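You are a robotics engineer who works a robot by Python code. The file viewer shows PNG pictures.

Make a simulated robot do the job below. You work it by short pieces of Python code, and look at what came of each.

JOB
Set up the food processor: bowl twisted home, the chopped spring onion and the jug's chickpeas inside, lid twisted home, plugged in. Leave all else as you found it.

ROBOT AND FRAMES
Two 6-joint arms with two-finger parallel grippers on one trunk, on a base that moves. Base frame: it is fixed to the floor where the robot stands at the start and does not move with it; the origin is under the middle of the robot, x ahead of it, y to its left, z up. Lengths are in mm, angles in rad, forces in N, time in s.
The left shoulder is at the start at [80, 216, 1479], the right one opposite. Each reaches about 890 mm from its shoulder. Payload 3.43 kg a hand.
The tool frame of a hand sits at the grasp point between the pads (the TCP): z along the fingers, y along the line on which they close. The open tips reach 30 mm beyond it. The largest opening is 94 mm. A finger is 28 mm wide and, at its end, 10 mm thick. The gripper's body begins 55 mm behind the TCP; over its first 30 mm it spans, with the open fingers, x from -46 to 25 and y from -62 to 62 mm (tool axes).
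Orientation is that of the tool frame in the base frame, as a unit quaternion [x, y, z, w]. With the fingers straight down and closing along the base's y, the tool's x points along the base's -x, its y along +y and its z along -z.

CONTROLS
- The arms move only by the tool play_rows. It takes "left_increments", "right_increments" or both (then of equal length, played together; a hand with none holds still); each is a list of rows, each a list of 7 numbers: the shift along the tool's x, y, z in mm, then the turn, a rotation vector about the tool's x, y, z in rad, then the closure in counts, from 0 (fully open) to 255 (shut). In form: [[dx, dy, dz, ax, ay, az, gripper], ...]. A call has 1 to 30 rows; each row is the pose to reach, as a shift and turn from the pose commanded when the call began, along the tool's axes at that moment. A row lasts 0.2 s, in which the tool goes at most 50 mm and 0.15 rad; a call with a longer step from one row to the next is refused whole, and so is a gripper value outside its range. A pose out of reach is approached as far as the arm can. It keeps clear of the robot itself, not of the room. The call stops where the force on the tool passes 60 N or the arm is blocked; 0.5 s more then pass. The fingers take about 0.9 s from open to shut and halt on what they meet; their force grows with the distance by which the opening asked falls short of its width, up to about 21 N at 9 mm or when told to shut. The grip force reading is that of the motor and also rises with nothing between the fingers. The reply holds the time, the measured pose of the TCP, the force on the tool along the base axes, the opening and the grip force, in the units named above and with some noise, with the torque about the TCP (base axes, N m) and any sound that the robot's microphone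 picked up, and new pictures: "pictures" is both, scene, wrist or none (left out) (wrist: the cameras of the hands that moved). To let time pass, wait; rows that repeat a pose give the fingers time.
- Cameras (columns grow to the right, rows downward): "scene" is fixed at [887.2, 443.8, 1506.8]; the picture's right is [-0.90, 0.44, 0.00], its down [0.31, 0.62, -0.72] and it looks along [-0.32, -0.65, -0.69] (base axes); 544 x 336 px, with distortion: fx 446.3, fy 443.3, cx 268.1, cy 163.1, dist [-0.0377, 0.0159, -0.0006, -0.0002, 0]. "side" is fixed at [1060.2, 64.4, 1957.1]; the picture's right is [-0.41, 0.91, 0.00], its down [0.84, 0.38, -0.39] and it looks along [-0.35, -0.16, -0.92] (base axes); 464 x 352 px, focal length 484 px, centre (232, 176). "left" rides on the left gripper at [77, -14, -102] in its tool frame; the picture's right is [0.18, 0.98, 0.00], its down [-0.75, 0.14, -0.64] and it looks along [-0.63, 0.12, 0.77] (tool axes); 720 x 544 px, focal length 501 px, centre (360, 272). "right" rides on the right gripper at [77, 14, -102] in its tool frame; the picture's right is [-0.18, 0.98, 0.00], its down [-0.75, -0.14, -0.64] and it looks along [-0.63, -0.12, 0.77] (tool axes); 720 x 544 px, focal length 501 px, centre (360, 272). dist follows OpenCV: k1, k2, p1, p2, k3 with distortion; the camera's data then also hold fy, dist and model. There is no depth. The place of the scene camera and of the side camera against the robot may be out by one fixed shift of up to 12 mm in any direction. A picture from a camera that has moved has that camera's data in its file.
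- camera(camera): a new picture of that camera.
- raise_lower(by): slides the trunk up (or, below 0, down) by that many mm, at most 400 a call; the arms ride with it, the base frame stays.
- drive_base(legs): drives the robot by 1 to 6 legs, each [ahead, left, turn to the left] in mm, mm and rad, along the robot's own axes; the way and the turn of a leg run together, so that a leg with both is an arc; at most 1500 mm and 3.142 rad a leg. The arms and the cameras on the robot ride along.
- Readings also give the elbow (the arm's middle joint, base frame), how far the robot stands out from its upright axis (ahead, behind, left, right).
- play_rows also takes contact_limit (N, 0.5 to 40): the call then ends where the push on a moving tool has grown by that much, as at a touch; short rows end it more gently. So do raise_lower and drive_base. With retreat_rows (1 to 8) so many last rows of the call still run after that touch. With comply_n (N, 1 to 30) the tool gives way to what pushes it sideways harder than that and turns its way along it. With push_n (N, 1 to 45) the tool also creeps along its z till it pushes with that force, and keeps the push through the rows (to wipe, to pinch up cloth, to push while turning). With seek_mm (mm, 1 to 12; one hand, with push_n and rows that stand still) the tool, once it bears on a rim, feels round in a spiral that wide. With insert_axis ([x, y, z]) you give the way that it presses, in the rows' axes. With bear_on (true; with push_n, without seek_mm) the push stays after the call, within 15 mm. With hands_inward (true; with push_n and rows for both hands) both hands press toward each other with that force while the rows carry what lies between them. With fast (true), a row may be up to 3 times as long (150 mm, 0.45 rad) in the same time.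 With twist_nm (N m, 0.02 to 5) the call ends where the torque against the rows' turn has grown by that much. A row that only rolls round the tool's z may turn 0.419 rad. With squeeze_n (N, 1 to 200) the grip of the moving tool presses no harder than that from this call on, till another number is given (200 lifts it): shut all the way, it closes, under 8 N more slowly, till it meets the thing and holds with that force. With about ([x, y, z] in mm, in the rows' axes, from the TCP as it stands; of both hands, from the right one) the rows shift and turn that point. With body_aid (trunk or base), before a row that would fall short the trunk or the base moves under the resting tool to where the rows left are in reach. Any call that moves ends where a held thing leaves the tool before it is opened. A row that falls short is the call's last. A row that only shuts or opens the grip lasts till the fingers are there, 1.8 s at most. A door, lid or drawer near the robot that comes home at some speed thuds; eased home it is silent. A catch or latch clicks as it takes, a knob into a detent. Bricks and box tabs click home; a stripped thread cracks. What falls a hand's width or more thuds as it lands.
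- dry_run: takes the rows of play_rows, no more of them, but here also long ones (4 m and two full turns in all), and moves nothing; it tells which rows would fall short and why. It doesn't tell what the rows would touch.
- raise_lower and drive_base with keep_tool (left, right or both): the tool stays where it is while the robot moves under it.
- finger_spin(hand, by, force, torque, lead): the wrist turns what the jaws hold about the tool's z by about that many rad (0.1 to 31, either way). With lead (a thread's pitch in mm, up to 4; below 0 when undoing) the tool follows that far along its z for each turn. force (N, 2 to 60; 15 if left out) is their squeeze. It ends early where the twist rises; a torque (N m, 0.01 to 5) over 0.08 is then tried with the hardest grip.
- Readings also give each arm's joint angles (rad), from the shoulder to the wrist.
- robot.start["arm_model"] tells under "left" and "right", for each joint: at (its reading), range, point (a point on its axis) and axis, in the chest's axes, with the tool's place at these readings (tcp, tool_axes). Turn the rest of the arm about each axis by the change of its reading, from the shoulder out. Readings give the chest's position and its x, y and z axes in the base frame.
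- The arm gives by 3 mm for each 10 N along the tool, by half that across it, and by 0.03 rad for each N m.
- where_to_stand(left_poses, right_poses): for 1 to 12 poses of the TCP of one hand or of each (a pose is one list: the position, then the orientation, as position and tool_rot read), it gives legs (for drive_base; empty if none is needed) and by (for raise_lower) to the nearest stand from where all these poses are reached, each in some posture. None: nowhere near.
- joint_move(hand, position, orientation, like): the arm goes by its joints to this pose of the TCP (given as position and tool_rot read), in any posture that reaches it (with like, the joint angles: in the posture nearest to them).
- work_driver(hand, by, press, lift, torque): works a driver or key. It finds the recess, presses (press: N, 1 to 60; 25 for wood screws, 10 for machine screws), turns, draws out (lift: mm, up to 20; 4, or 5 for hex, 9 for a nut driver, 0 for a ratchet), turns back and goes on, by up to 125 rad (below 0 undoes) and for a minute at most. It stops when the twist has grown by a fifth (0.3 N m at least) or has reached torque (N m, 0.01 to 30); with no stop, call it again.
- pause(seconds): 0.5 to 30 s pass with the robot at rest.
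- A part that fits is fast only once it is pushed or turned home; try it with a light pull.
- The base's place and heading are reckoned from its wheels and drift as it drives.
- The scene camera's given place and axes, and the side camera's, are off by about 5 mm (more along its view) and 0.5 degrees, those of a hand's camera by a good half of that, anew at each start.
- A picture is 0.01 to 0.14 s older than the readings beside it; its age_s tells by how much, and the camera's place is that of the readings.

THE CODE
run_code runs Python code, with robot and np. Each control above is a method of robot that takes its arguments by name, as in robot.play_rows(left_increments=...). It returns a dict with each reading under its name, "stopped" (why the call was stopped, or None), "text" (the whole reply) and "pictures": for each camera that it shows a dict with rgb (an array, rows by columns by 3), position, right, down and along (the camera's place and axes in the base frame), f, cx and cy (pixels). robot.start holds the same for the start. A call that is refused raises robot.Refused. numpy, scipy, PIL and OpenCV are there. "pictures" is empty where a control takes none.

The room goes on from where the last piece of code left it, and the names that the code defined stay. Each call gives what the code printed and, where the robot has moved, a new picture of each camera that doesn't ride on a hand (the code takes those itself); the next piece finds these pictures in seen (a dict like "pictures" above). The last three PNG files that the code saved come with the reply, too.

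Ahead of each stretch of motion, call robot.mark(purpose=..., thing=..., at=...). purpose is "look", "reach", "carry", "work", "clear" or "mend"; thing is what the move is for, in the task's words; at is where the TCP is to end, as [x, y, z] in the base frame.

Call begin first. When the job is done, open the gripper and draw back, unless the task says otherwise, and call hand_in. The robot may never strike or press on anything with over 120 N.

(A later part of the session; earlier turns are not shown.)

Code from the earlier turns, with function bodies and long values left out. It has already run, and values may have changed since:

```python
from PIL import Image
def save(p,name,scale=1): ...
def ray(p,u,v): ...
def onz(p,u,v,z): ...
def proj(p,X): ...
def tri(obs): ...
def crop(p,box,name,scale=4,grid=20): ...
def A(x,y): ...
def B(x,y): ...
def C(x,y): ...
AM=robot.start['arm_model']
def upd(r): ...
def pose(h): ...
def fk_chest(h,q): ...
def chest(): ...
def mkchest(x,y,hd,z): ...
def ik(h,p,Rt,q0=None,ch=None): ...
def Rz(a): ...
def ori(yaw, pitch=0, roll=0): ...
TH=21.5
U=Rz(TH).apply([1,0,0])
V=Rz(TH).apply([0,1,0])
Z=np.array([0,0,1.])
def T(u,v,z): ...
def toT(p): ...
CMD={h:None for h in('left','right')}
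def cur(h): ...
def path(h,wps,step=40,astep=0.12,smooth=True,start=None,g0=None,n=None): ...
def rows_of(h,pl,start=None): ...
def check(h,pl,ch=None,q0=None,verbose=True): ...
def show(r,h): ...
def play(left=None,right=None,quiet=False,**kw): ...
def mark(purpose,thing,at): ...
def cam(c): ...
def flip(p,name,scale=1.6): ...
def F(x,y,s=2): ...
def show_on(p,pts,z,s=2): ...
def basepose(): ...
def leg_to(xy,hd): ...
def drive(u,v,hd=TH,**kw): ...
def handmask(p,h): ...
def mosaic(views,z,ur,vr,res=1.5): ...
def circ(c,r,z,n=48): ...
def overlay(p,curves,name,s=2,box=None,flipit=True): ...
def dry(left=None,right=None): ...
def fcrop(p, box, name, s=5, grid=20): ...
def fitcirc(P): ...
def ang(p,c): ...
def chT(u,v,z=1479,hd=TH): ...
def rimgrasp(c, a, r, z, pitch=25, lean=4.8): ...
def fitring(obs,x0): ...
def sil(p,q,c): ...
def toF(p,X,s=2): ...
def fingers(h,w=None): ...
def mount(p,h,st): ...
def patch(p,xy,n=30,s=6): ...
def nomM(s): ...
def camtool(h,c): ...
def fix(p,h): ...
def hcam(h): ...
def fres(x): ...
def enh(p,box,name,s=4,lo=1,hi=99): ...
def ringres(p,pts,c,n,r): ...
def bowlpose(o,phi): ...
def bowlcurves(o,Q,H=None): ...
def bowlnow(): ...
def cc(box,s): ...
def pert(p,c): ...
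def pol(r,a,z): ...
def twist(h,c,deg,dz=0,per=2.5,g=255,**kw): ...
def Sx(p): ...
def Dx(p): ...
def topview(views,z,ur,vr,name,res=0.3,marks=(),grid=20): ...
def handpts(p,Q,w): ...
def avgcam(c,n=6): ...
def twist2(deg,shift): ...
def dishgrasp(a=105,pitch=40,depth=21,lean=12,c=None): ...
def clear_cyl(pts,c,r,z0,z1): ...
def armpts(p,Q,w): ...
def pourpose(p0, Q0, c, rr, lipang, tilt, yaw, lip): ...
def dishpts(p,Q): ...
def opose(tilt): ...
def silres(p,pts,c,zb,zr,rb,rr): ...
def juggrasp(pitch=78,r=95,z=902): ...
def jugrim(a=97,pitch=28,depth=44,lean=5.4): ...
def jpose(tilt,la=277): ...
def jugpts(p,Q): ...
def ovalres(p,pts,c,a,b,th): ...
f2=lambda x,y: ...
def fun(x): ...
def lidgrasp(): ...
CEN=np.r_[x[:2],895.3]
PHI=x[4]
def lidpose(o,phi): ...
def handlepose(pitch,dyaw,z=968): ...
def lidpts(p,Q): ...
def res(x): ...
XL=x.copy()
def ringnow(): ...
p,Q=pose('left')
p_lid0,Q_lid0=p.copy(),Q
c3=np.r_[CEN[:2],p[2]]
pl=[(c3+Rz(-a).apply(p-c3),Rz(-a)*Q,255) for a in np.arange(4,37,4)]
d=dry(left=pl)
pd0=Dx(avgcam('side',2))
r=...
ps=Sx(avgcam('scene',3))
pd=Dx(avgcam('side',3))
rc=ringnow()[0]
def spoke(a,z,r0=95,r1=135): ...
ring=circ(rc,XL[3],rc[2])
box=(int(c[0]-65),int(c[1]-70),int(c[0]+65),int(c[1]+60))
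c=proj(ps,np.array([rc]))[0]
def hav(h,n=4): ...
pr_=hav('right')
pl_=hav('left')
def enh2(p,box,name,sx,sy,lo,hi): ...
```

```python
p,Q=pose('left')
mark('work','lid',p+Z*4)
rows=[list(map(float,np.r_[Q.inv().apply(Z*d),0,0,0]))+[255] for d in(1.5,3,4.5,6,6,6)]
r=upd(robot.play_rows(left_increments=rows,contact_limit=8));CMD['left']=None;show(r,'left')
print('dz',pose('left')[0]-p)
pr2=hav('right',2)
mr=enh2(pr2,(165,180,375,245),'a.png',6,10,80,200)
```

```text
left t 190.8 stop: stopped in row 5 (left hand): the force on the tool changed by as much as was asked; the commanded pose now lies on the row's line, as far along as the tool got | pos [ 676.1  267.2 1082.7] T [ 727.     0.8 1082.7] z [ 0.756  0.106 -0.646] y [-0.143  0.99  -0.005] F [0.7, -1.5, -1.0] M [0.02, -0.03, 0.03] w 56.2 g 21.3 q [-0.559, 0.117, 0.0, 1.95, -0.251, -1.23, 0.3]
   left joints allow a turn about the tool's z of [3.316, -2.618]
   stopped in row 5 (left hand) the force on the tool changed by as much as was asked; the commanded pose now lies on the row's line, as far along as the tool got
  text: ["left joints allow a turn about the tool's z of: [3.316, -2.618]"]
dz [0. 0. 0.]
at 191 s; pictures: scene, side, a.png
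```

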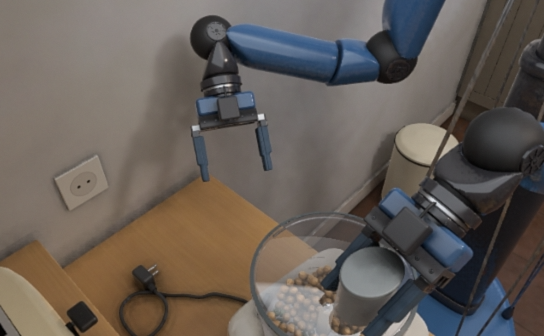

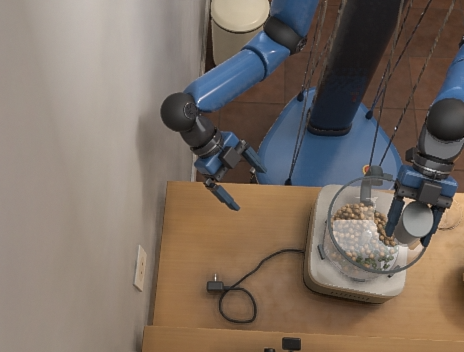

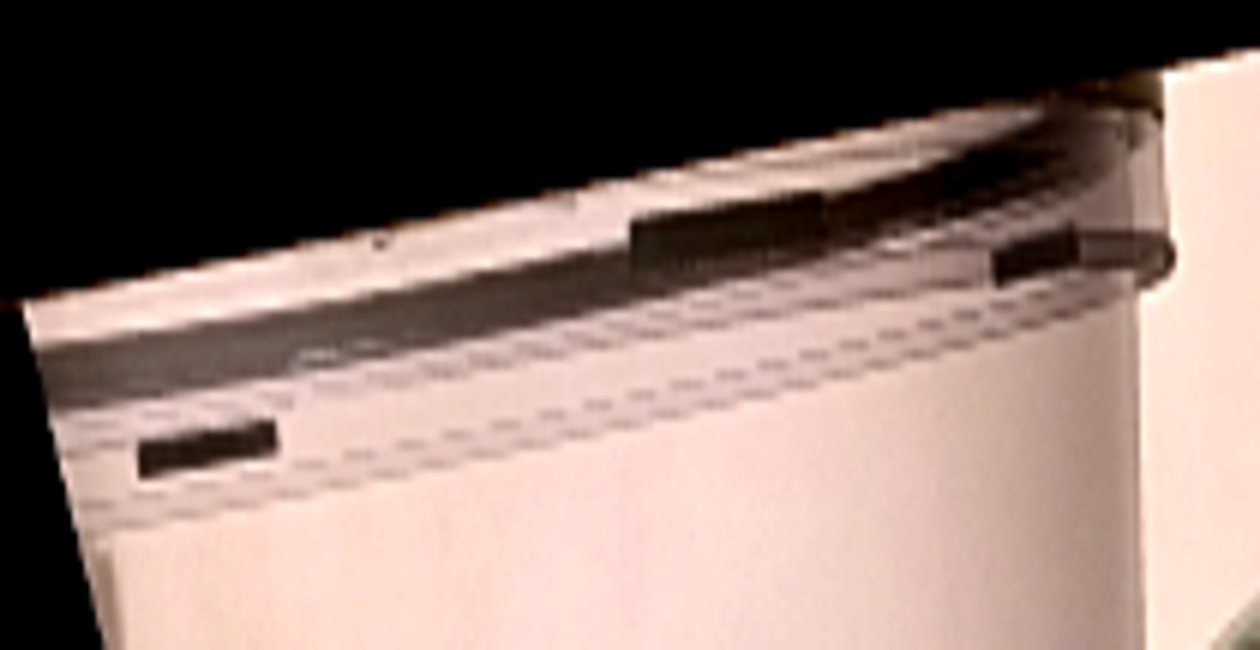

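```python
p,Q=pose('left')
c3=np.r_[CEN[:2],p[2]]
pl=[(c3+Rz(-a).apply(p-c3),Rz(-a)*Q,255) for a in np.arange(4,29,4)]
d=dry(left=pl)
pr0=hav('right',2)
if 'every row' in d['text']:
    mark('work','lid',pl[1][0])
    r=twist('left',CEN,-28,dz=-1.0,per=2.0,contact_limit=9)
    pr_=hcam('right');pl_=hcam('left');pd=Dx(avgcam('side',2))
    rc=ringnow()[0];ring=circ(rc,XL[3],rc[2]);c=proj(pd,np.array([rc]))[0]
    box=(int(c[0]-65),int(c[1]-70),int(c[0]+65),int(c[1]+60))
    tot=np.degrees((pose('left')[1]*Q_lid0.inv()).as_rotvec()[2]);print('total',tot)
    overlay(pd,[ring,spoke(PHI,1040,108,130),spoke(201.8+tot,1042,108,125)],'a.png',s=8,box=box,flipit=False)
    a=np.array(Image.fromarray(pr0['rgb']).rotate(180));b=np.array(Image.fromarray(pr_['rgb']).rotate(180))
    im=np.dstack([a[...,1],b[...,1],b[...,1]]);Image.fromarray(im[130:,:480]).resize((1056,911),Image.BICUBIC).save('b.png')
```

```text
DRY: every row is in reach
left t 198.4 stop: None | pos [ 699.2  264.9 1080.6] T [ 747.6   -9.8 1080.6] z [ 0.726 -0.239 -0.645] y [ 0.309  0.951 -0.005] F [-3.1, 0.3, -0.6] M [0.08, 0.11, 0.99] w 56.7 g 21.1 q [-0.377, 0.176, 0.0, 1.871, 0.26, -1.216, -0.3]
   left joints allow a turn about the tool's z of [2.618, -3.316]
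  text: ["left joints allow a turn about the tool's z of: [2.618, -3.316]"]
turned [  0.   -0.1 -26.2] dz -2.1 axis torque 1.13
total -62.02122528094114
at 199 s; pictures: scene, side, a.png, b.png
```

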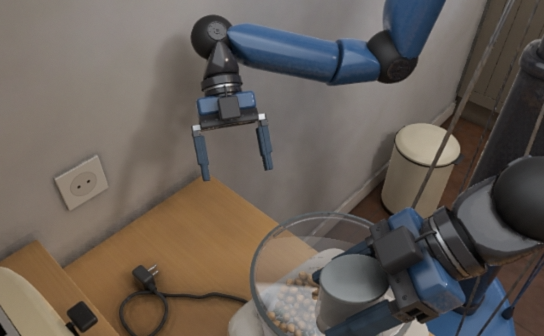

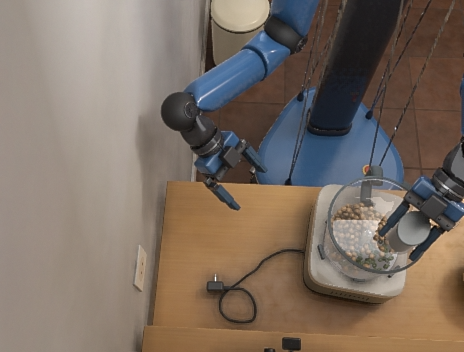

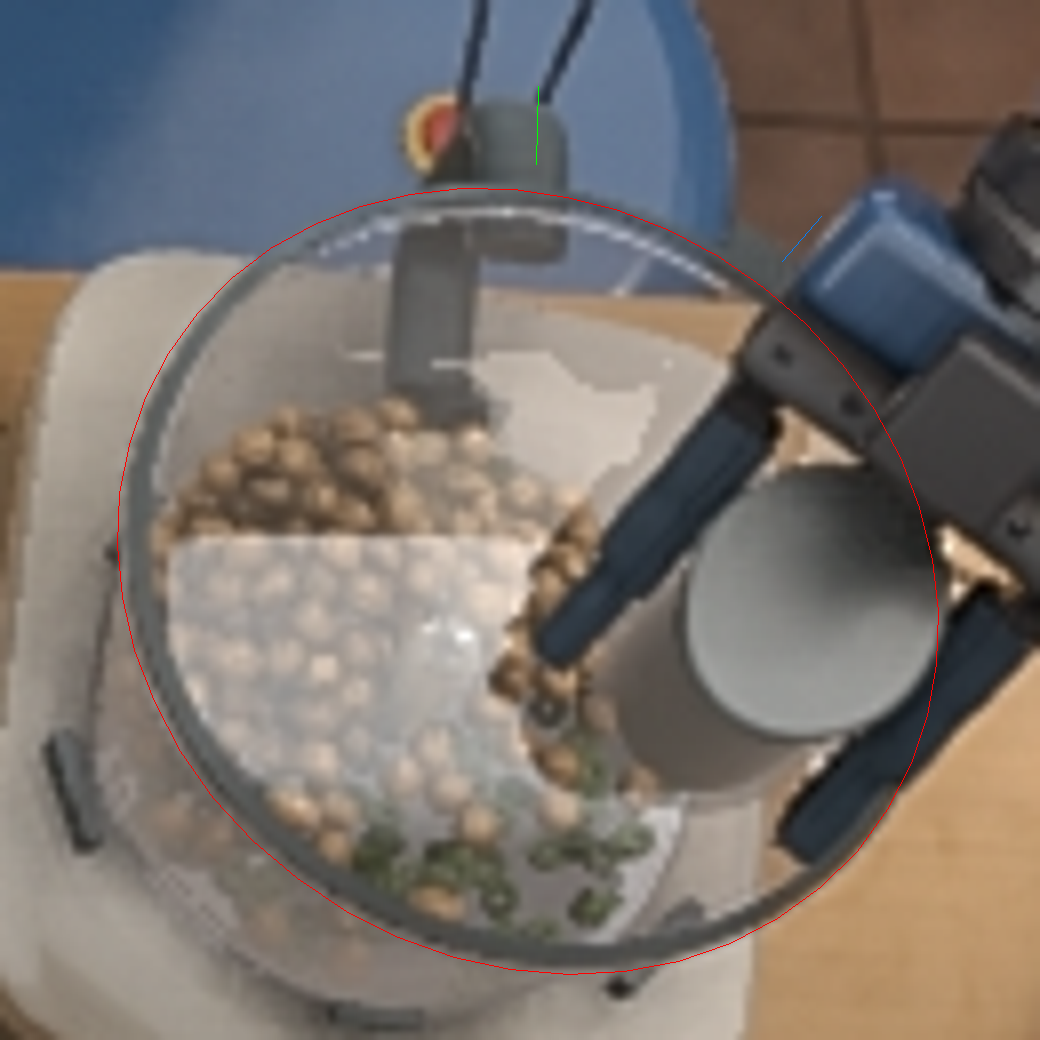

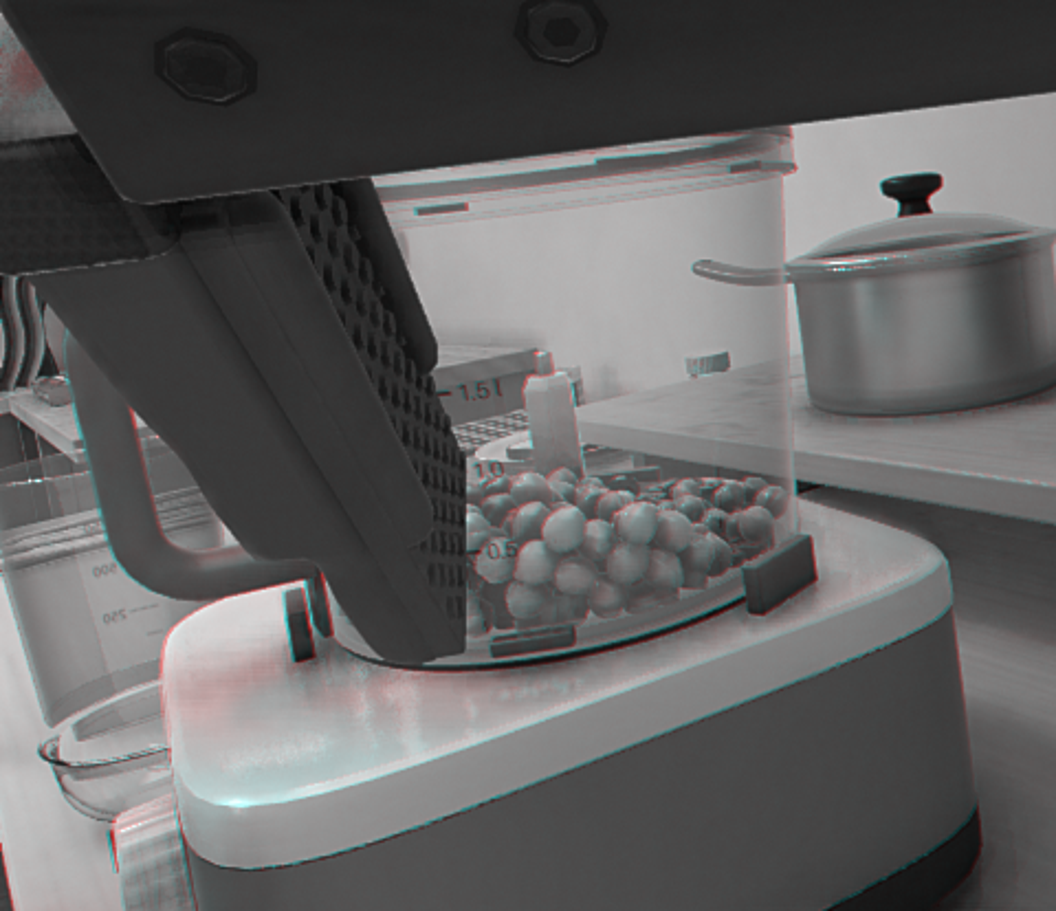

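```python
pdA=Dx(avgcam('side',6));prA=hav('right',2);plA=hav('left',2)
p,Q=pose('left');print(ang(p,CEN))
mark('work','lid',p)
r=twist('left',CEN,-8,dz=-4.5,per=1.3,contact_limit=16)
print(ang(pose('left')[0],CEN))
pdB=Dx(avgcam('side',6));prB=hav('right',2);plB=hav('left',2)
def ana(a,b,box,name,s,fl=False):
    a=a['rgb'];b=b['rgb']
    if fl:a=a[::-1,::-1];b=b[::-1,::-1]
    im=np.dstack([a[...,1],b[...,1],b[...,1]]);im=Image.fromarray(im).crop(box);im.resize((int(im.width*s),int(im.height*s)),Image.BICUBIC).save(name)
ana(pdA,pdB,(300,155,440,305),'a.png',7)
ana(prA,prB,(0,130,480,544),'b.png',2.2,True)
A=Image.fromarray(pdA['rgb']).crop((355,158,425,208)).resize((840,600),Image.BICUBIC);B=Image.fromarray(pdB['rgb']).crop((355,158,425,208)).resize((840,600),Image.BICUBIC)
im=Image.new('RGB',(840,1200));im.paste(A,(0,0));im.paste(B,(0,600));im.save('c.png')
```

```text
(47.4, 48.2)
left t 205.2 stop: None | pos [ 702.2  264.5 1081.4] T [ 750.3  -11.3 1081.4] z [ 0.683 -0.346 -0.643] y [0.452 0.892 0.001] F [-8.2, 4.1, 6.1] M [0.18, -0.04, 0.57] w 56.6 g 20.8 q [-0.326, 0.213, 0.0, 1.817, 0.415, -1.26, -0.492]
   left joints allow a turn about the tool's z of [2.443, -3.491]
  text: ["left joints allow a turn about the tool's z of: [2.443, -3.491]"]
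turned [ 0.2 -0.2 -8.9] dz 0.8 axis torque 1.02
(44.1, 49.0)
at 206 s; pictures: scene, side, a.png, b.png, c.png
```

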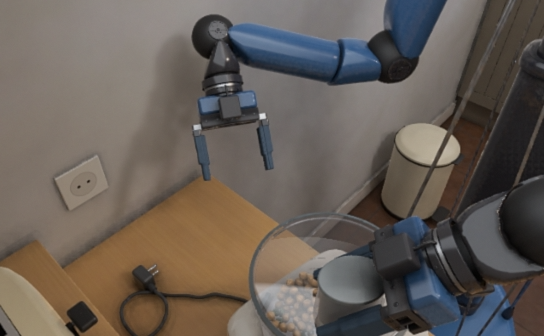

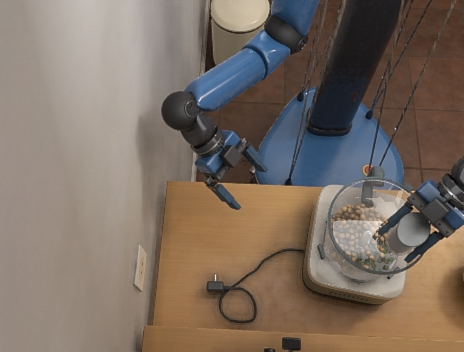

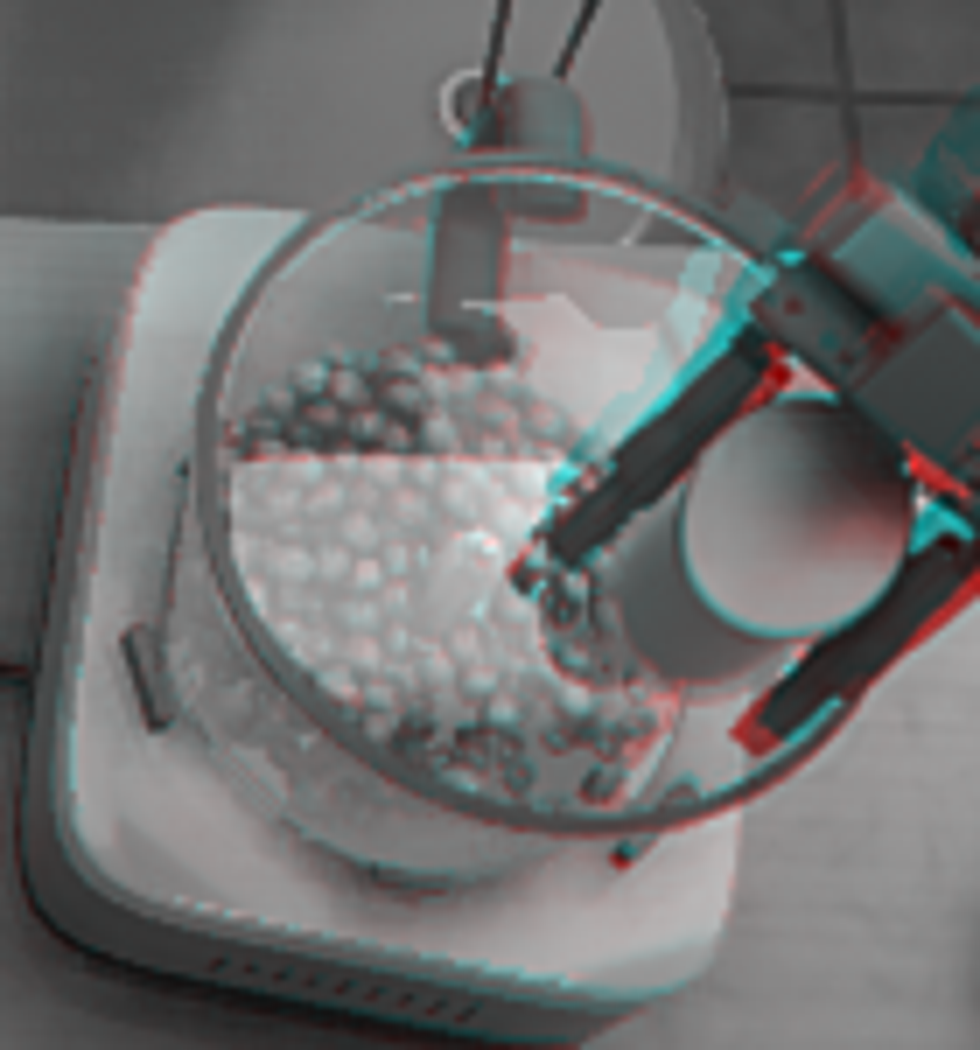

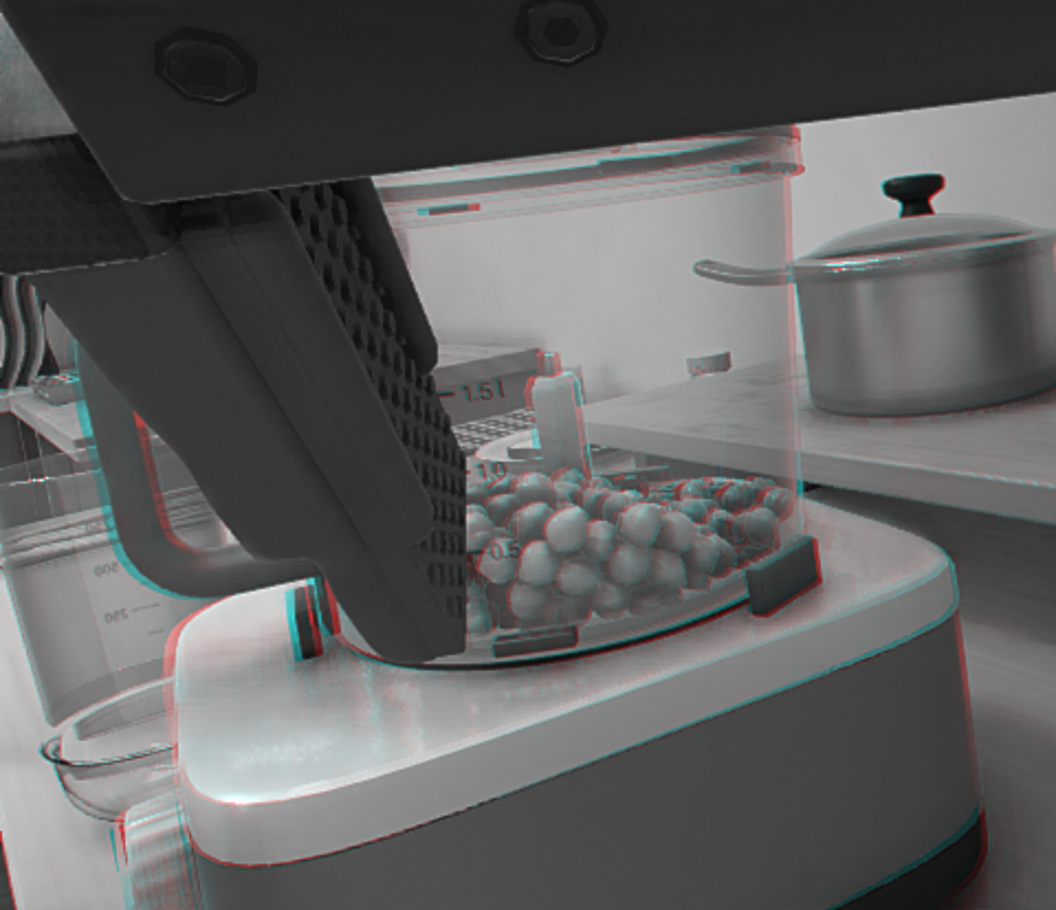

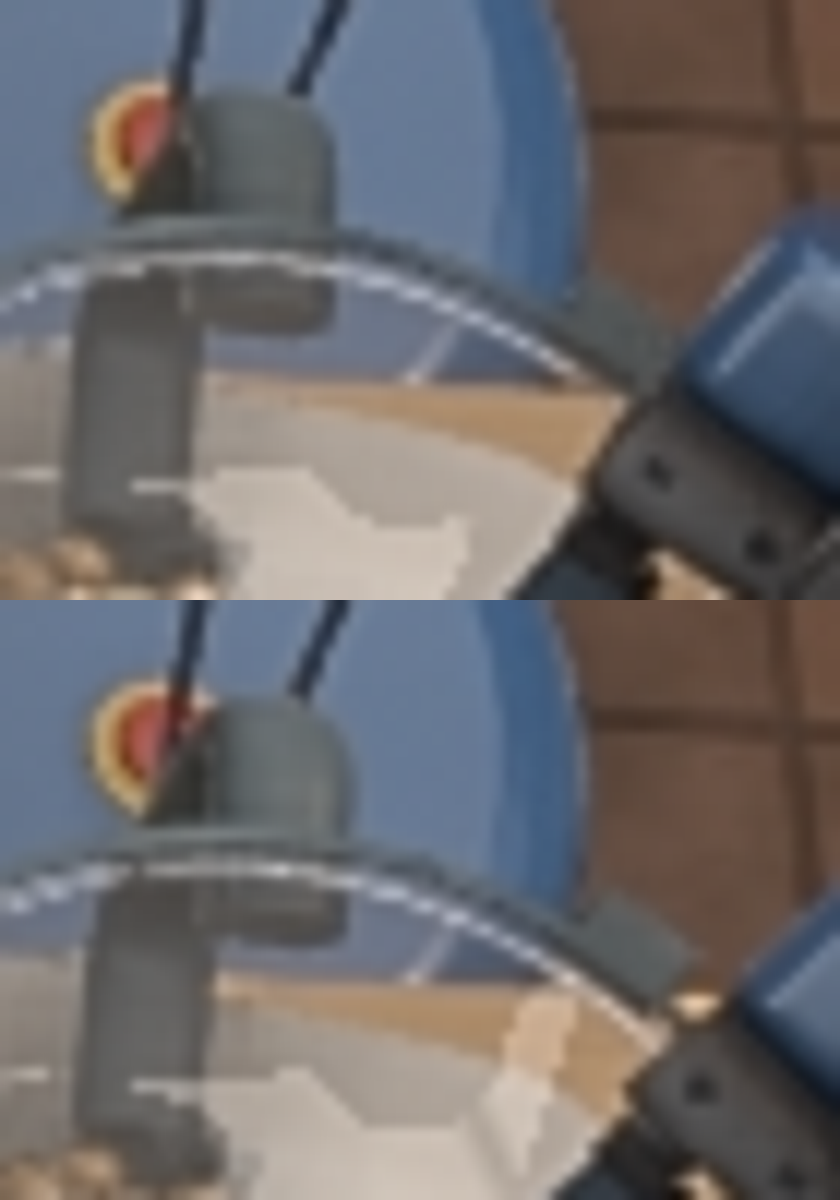

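```python
def m(x,y): return (355+x/12-0.5,158+(y-600)/12-0.5)
# refit ring in side picture
import cv2
psB=Sx(avgcam('scene',4))
rc=np.r_[CEN[:2],1044.]
box=(318,160,440,285)
overlay(pdB,[circ(rc+2*U,99.5,1044)],'a.png',s=8,box=box,flipit=False)
for nm,q,z in(('tab outer L',m(607,890),1045),('tab outer R',m(703,955),1045),('handle top L',m(212,705),1025),('handle top R',m(350,740),1025),('handle top mid',m(285,697),1025),('handle root',m(280,945),1010),('handle low',m(145,1120),910)):
    X=onz(pdB,*q,z);print(nm,toT(X),ang(X,CEN+2*U))
```

```text
tab outer L [ 626.3   15.4 1045. ] (146.2, 109.2)
tab outer R [ 637.4   30.4 1045. ] (136.5, 109.9)
handle top L [ 586.   -42.9 1025. ] (179.0, 131.1)
handle top R [ 591.6  -19.3 1025. ] (168.3, 128.1)
handle top mid [ 583.9  -30.  1025. ] (173.4, 134.0)
handle root [ 624.6  -29.6 1010. ] (170.4, 93.8)
handle low [621.3 -27.  910. ] (169.2, 97.4)
at 210 s; pictures: a.png
```

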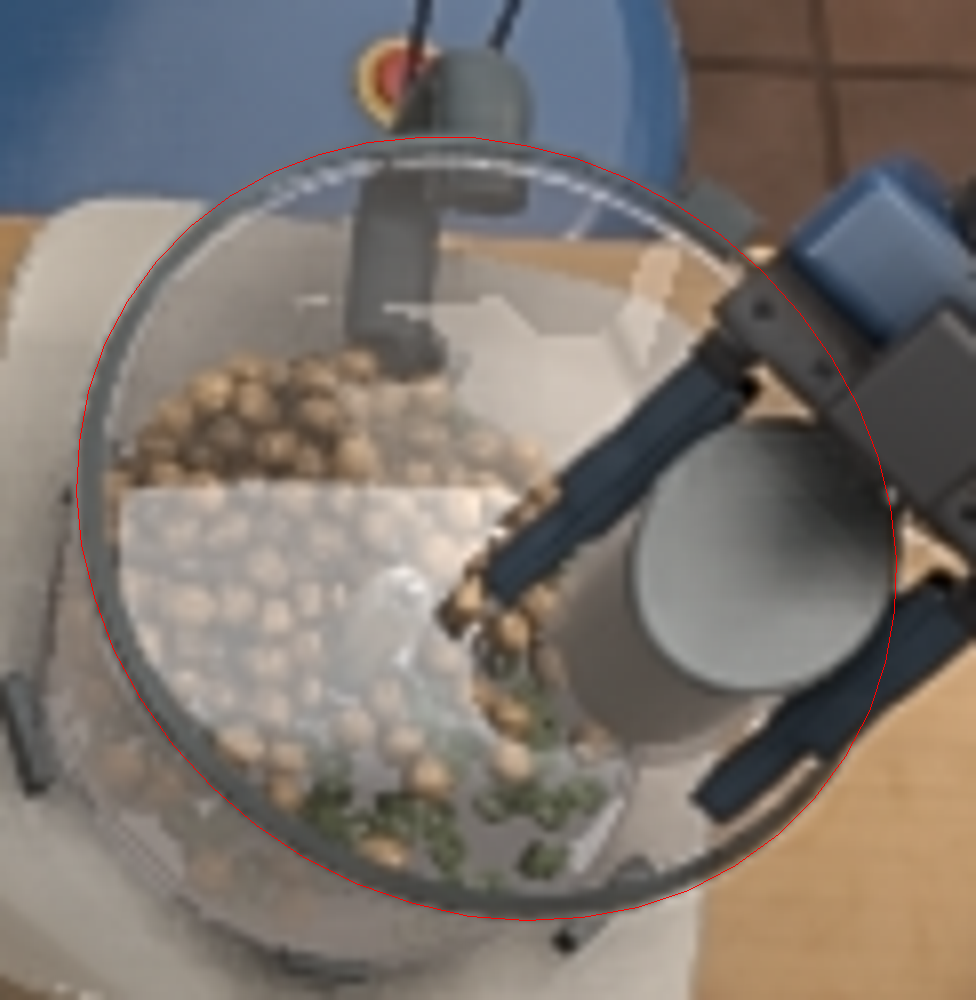

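```python
ps=Sx(avgcam('scene',8));pd=Dx(avgcam('side',8))
def big(p,box,name,s,lo=0.5,hi=99.5,gam=0.7):
    a=np.array(Image.fromarray(p['rgb']).crop(box)).astype(float)
    l,h=np.percentile(a,lo),np.percentile(a,hi);a=np.clip((a-l)/(h-l),0,1)**gam*255
    im=Image.fromarray(a.astype(np.uint8));im.resize((int(im.width*s),int(im.height*s)),Image.LANCZOS).save(name)
    return lambda x,y:(box[0]+x/s-0.5,box[1]+y/s-0.5)
ms=big(ps,(110,250,190,320),'a.png',13)
md=big(pd,(195,260,265,330),'b.png',13)
mk=big(ps,(45,145,120,220),'c.png',13,gam=1)
```

```text
at 215 s; pictures: a.png, b.png, c.png
```

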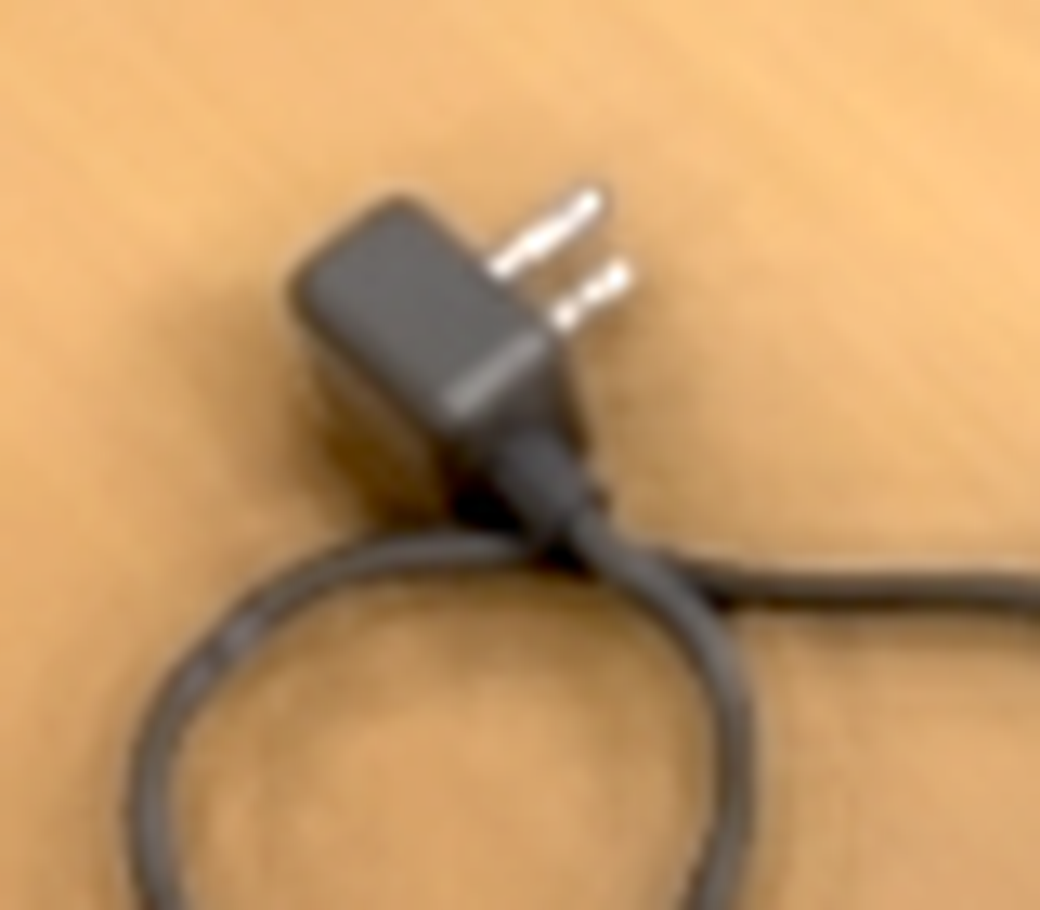

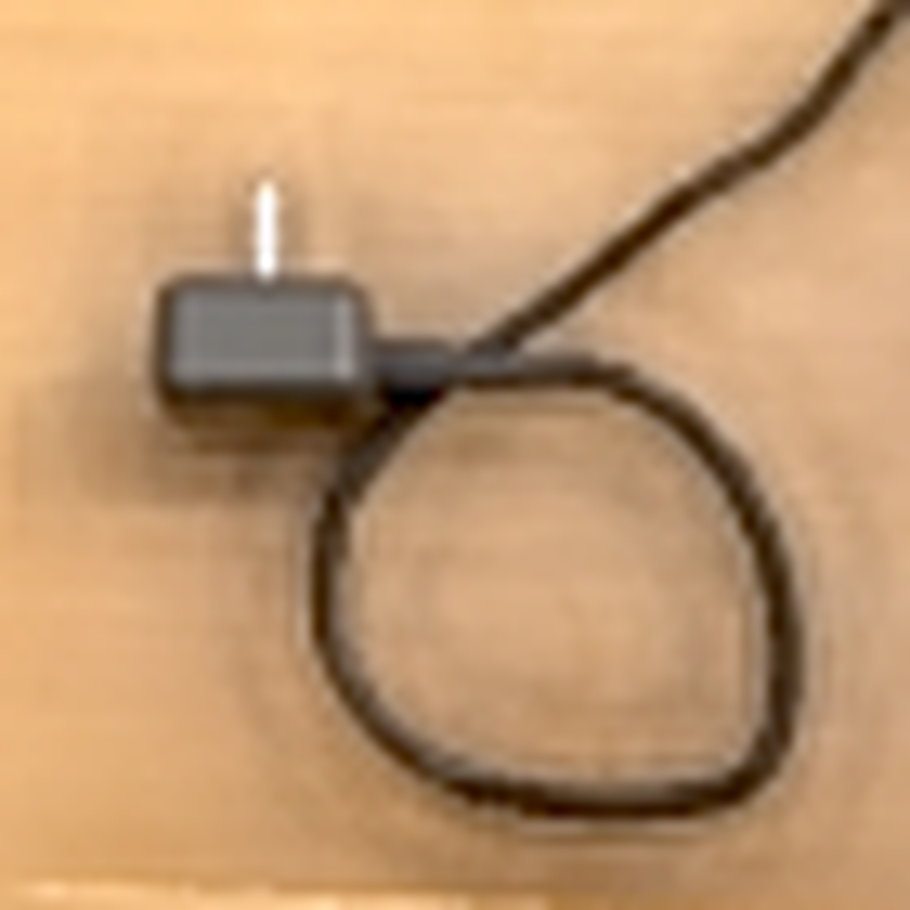

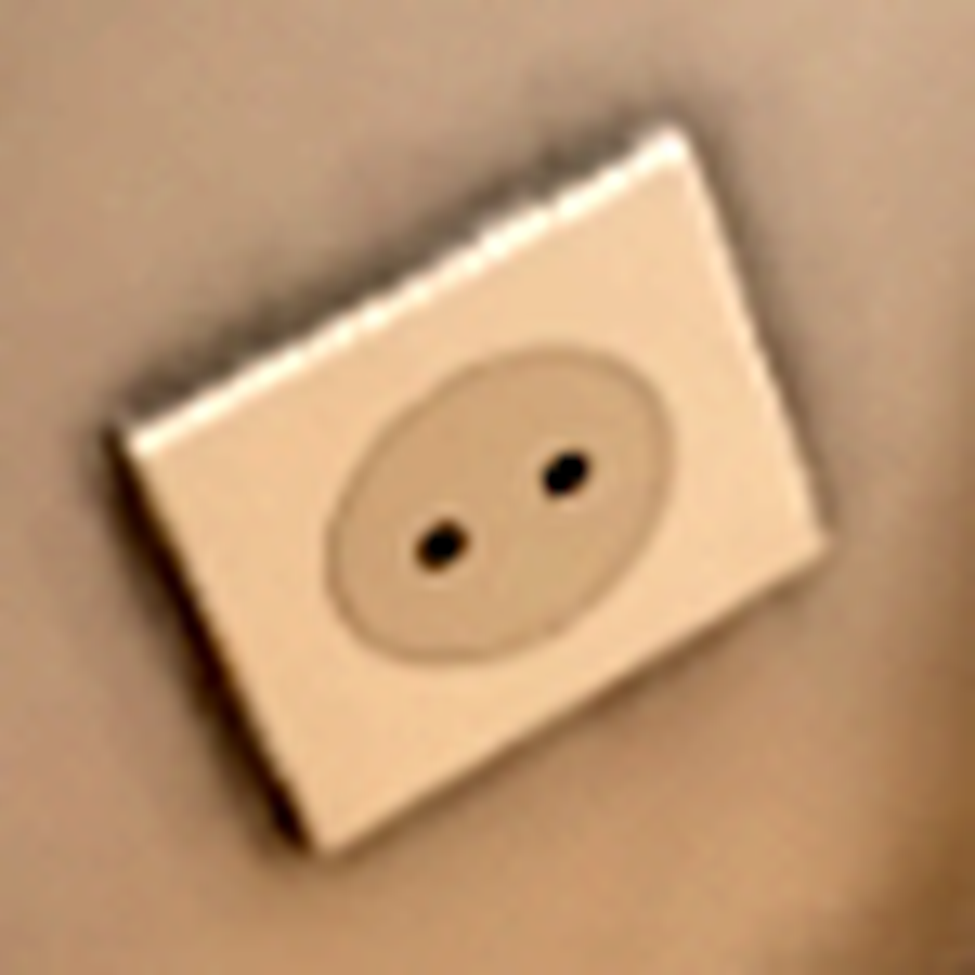

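```python
cs={'front-right(-u,-v)':((400,190),(158,277)),'back-right':((283,288),(158,400)),'back-left':((445,430),(368,402)),'front-left':((555,330),(368,282)),'pin top tip':((598,195),(266,182))}
for k,(a,b) in cs.items():
    X=tri([(ps,*ms(*a)),(pd,*md(*b))]) if False else None
mq=big(pd,(120,235,160,300),'a.png',15,gam=1)
```

```text
at 215 s; pictures: a.png
```

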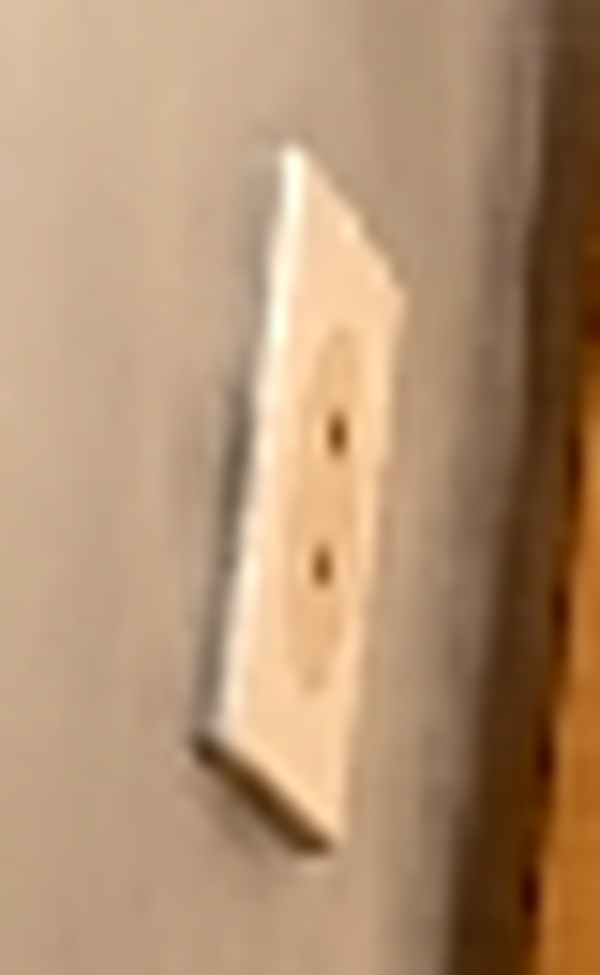

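```python
for k,(a,b) in cs.items():
    X,e=tri([(ps,*ms(*a)),(pd,*md(*b))]);print(k,toT(X),e)
for k,(a,b) in {'hole near':((566,473),(338,433)),'hole far':((441,546),(322,567)),'top near':((688,150),(303,150)),'top far':((145,460),(232,737)),'bot far':((330,858),(338,842)),'bot near':((832,545),(407,297))}.items():
    X,e=tri([(ps,*mk(*a)),(pd,*mq(*b))]);print(k,toT(X),e)
# lower pin and cord
o,d=ray(ps,*ms(630,268));X=tri([(ps,*ms(598,195)),(pd,*md(266,182))])[0]
t=((X-o)@V)/(d@V);print('lower pin tip',toT(o+d*t))
for q in[(450,365),(600,375),(720,460),(785,650),(740,795),(600,805),(450,780),(325,600),(345,470),(500,345),(700,190),(890,15)]:
    print(toT(onz(pd,*md(*q),773)),end=' ')
print();print(toT(onz(pd,303,251,780)),toT(onz(pd,280,250,773)))
for q in[(150,326),(250,327),(143,326),(166,181),(155,300)]: print(q,toT(onz(pd,*q,880)),toT(onz(pd,*q,770)))
```

```text
front-right(-u,-v) [ 800.7 -386.4  812.4] [0.2, 0.2]
back-right [ 822.  -385.   812.5] [0.8, 0.8]
back-left [ 821.3 -347.4  816.9] [0.9, 0.9]
front-left [ 801.1 -348.5  818. ] [0.1, 0.1]
pin top tip [ 781.6 -368.1  808.5] [0.7, 0.7]
hole near [ 790.9 -519.2  930.9] [0.3, 0.3]
hole far [ 810.1 -519.4  931. ] [0.2, 0.2]
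top near [ 759.5 -521.   969.4] [0.7, 0.7]
top far [ 840.1 -521.5  968.6] [0.6, 0.6]
bot far [ 840.8 -520.4  889.9] [1.1, 1.1]
bot near [ 760.9 -518.6  892.4] [1.7, 1.7]
lower pin tip [ 779.5 -368.1  788.2]
[ 807.8 -333.6  773. ] [ 808.4 -305.8  773. ] [ 822.9 -283.1  773. ] [ 856.4 -270.3  773. ] [ 882.2 -277.8  773. ] [ 885. -303.  773.] [ 881.8 -330.3  773. ] [ 851.1 -354.5  773. ] [ 827.7 -352.1  773. ] [ 803.7 -324.5  773. ] [ 773.4 -288.3  773. ] [ 738.7 -253.3  773. ] 
[ 712.  -155.5  780. ] [ 710.2 -211.5  773. ]
(150, 326) [ 913.5 -497.   880. ] [ 904.1 -515.   770. ]
(250, 327) [ 906.4 -284.5  880. ] [ 896.3 -280.6  770. ]
(143, 326) [ 914.1 -511.8  880. ] [ 904.8 -531.4  770. ]
(166, 181) [ 580.8 -494.5  880. ] [ 537.3 -512.2  770. ]
(155, 300) [ 859.1 -491.9  880. ] [ 844.2 -509.4  770. ]
at 215 s; pictures: none, as the robot has not moved
```

```python
print(AM['right'])
pr_=hav('right',2)
flip(pr_,'a.png',2)
m_s=big(ps,(0,215,150,336),'b.png',7,gam=1)
m_d=big(pd,(130,300,330,352),'c.png',6,gam=1)
```

```text
{'at': [0.17733, 0.16563, 0.0, 1.81165, 0.0, -1.97728, -0.17733], 'range': [[-1.8675, 1.8675], [-1.15192, 2.16421], [0.0, 0.0], [0.03491, 2.56563], [-2.86234, 2.86234], [-2.00713, 2.00713], [-3.00197, 3.00197]], 'point': [[79.7, -215.6, 102.1], [79.7, -215.6, 0.2], [97.3, -218.8, -107.0], [174.5, -232.6, -351.1], [280.8, -251.6, -344.9], [476.0, -286.6, -259.5], [476.0, -286.6, -329.5]], 'axis': [[0.0002, 0.0, -1.0], [-0.1763, -0.9843, 0.0], [0.0, 0.0, 0.0], [-0.1763, -0.9843, 0.0], [0.9041, -0.162, 0.3955], [-0.1764, -0.9843, 0.0], [0.0002, -0.0001, -1.0]], 'slides': [False, False, False, False, False, False, False], 'tcp': [476.0, -286.6, -464.5], 'tool_axes': [[-1.0, 0.0, -0.0002], [0.0, 1.0, -0.0001], [0.0002, -0.0001, -1.0]]}
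at 219 s; pictures: a.png, b.png, c.png
```

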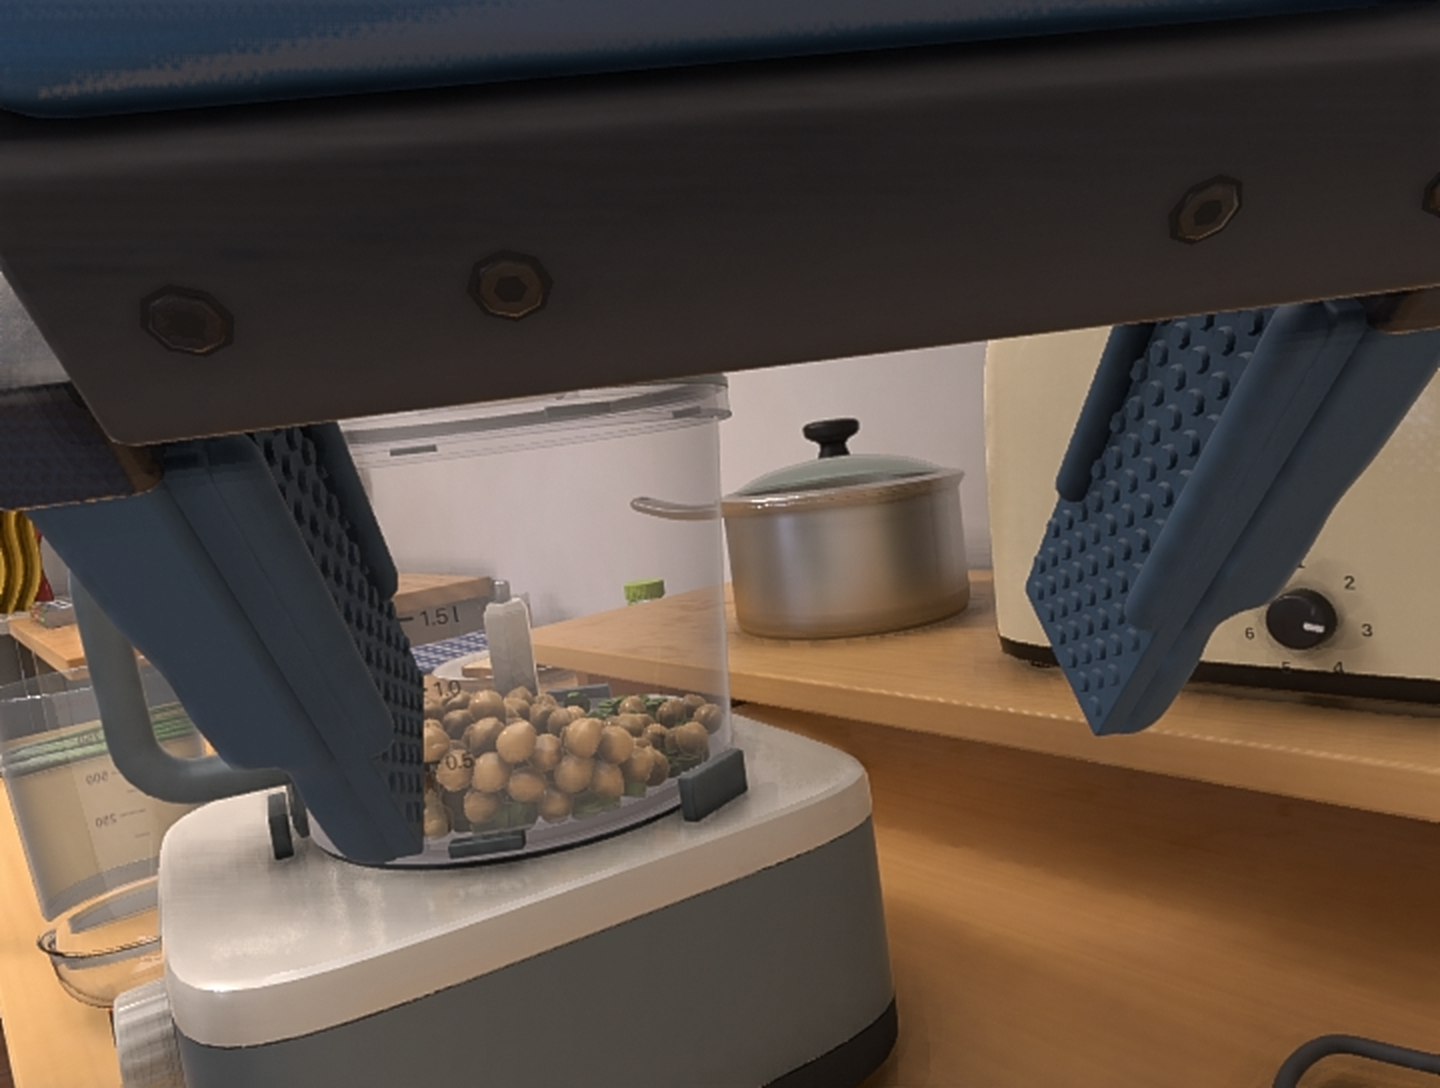

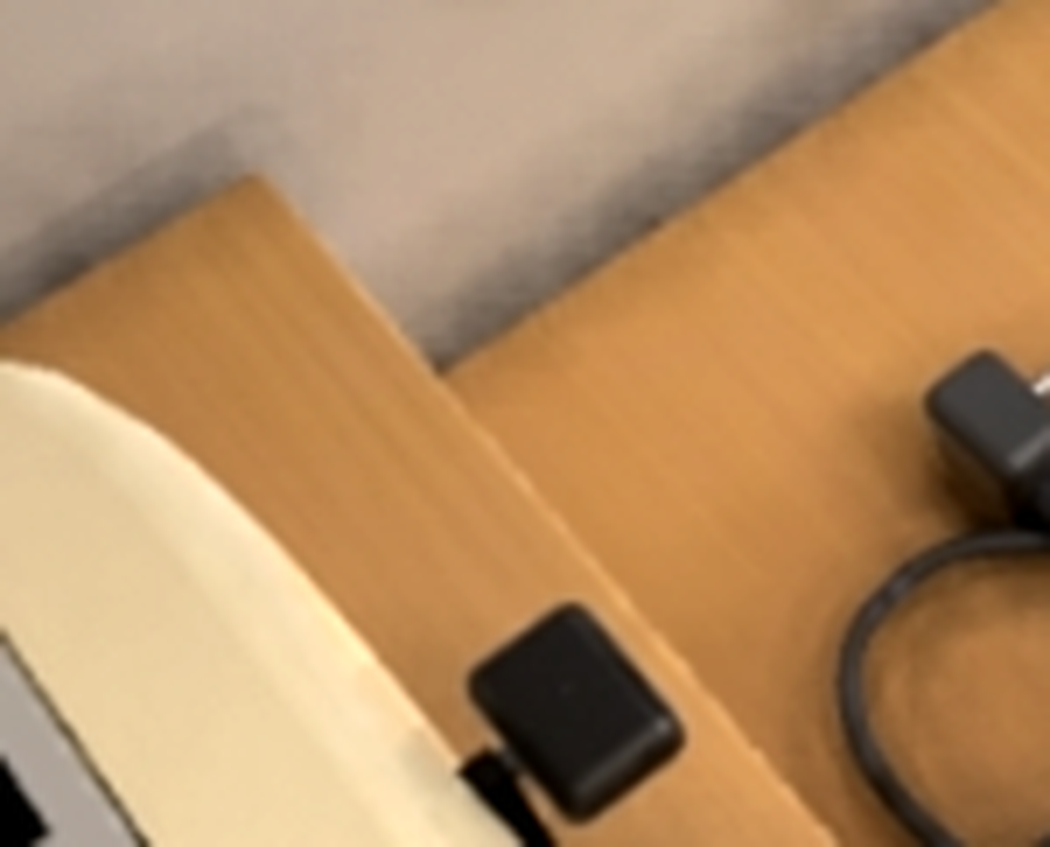

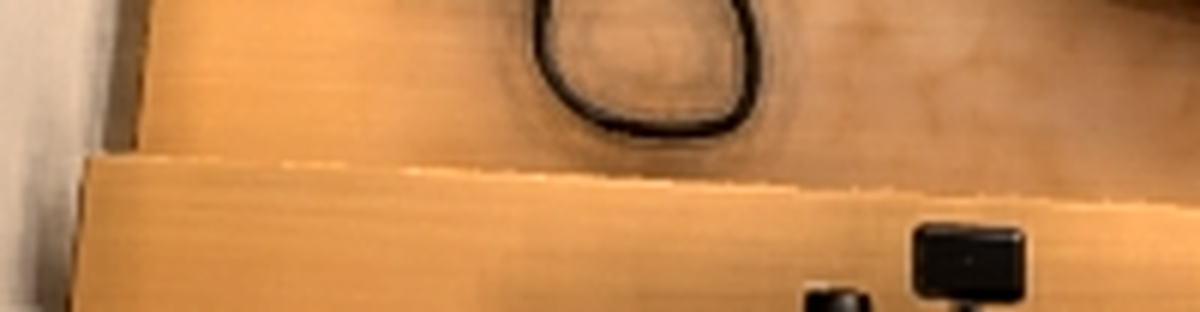

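```python
X,e=tri([(ps,*m_s(258,173)),(pd,*m_d(88,156))]);print('shelf corner',toT(X),e)
X,e=tri([(ps,*m_s(572,705)),(pd,*m_d(968,262))]);print('lever',toT(X),e)
X,e=tri([(pr_,*F(1303,620)),(pd,*m_d(835,310))]);print('knob',toT(X),e)
# shelf edge line: from planes
def plane(p,a,b):
    o,d1=ray(p,*a);_,d2=ray(p,*b);n=np.cross(d1,d2);n/=np.linalg.norm(n);return n,n@o
P=[plane(pd,m_d(88,156),m_d(1190,208)),plane(ps,m_s(258,173),m_s(840,847)),plane(pr_,F(900,692),F(1436,775))]
for v in(-500,-367,-200):
    A=np.array([p_[0] for p_ in P]+[V*100]);b=np.array([p_[1] for p_ in P]+[v*100]);X=np.linalg.lstsq(A,b,rcond=None)[0];print(toT(X),(A@X-b).round(1))
for q in[(1002,655),(1200,688),(1436,712)]: print('toaster foot',toT(onz(pr_,*F(*q),900)))
for q in[(0,360),(100,390),(200,480),(330,620)]:
    print([toT(onz(ps,*m_s(*q),z)) for z in(1000,1050,1080)])
print('table corner',toT(tri([(ps,211,178),(pd,166,181)])[0]))
# hand camera housing of right hand in fixed pictures
p,Q=pose('right')
def boxl(p,Q,xr,yr,zr):
    c=[np.array([x,y,z]) for x in xr for y in yr for z in zr];e=[(0,1),(1,3),(3,2),(2,0),(0,4),(4,5),(5,7),(7,6),(6,4),(4,5),(5,1),(1,3),(3,7),(7,6),(6,2)]
    return [p+Q.apply(c[i]) for ee in e for i in ee]
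cv=[boxl(p,Q,(55,100),(-10,38),(-80,-125)),boxl(p,Q,(-46,25),(-20,20),(-55,-110)),boxl(p,Q,(-25,25),(-62,62),(-55,-120))]
overlay(pd,cv,'a.png',s=8,box=(150,85,280,215),flipit=False)
overlay(ps,cv,'b.png',s=6,box=(170,10,300,190),flipit=False)
```

```text
shelf corner [ 912.7 -508.6  885.2] [0.8, 0.8]
lever [ 946.5 -217.1 1046.9] [0.4, 0.4]
knob [ 955.2 -247.4  921.6] [0.2, 0.2]
[ 912.2 -500.   879.6] [-0.8  0.8 -0.   0. ]
[ 912.7 -367.   880.7] [-0.7  0.7 -0.   0. ]
[ 913.4 -200.   881.9] [-0.5  0.5 -0.   0. ]
toaster foot [ 940.  -115.5  900. ]
toaster foot [ 920.4 -221.6  900. ]
toaster foot [ 921.8 -300.1  900. ]
[array([ 980.3, -391.6, 1000. ]), array([ 980.6, -343.7, 1050. ]), array([ 980.8, -315. , 1080. ])]
[array([ 970.2, -371.1, 1000. ]), array([ 971.5, -325.3, 1050. ]), array([ 972.3, -297.7, 1080. ])]
[array([ 966.4, -338.8, 1000. ]), array([ 968.1, -296.1, 1050. ]), array([ 969.1, -270.5, 1080. ])]
[array([ 963.9, -294.7, 1000. ]), array([ 965.9, -256.4, 1050. ]), array([ 967.1, -233.4, 1080. ])]
table corner [ 520.7 -516.8  736.5]
at 219 s; pictures: a.png, b.png
```

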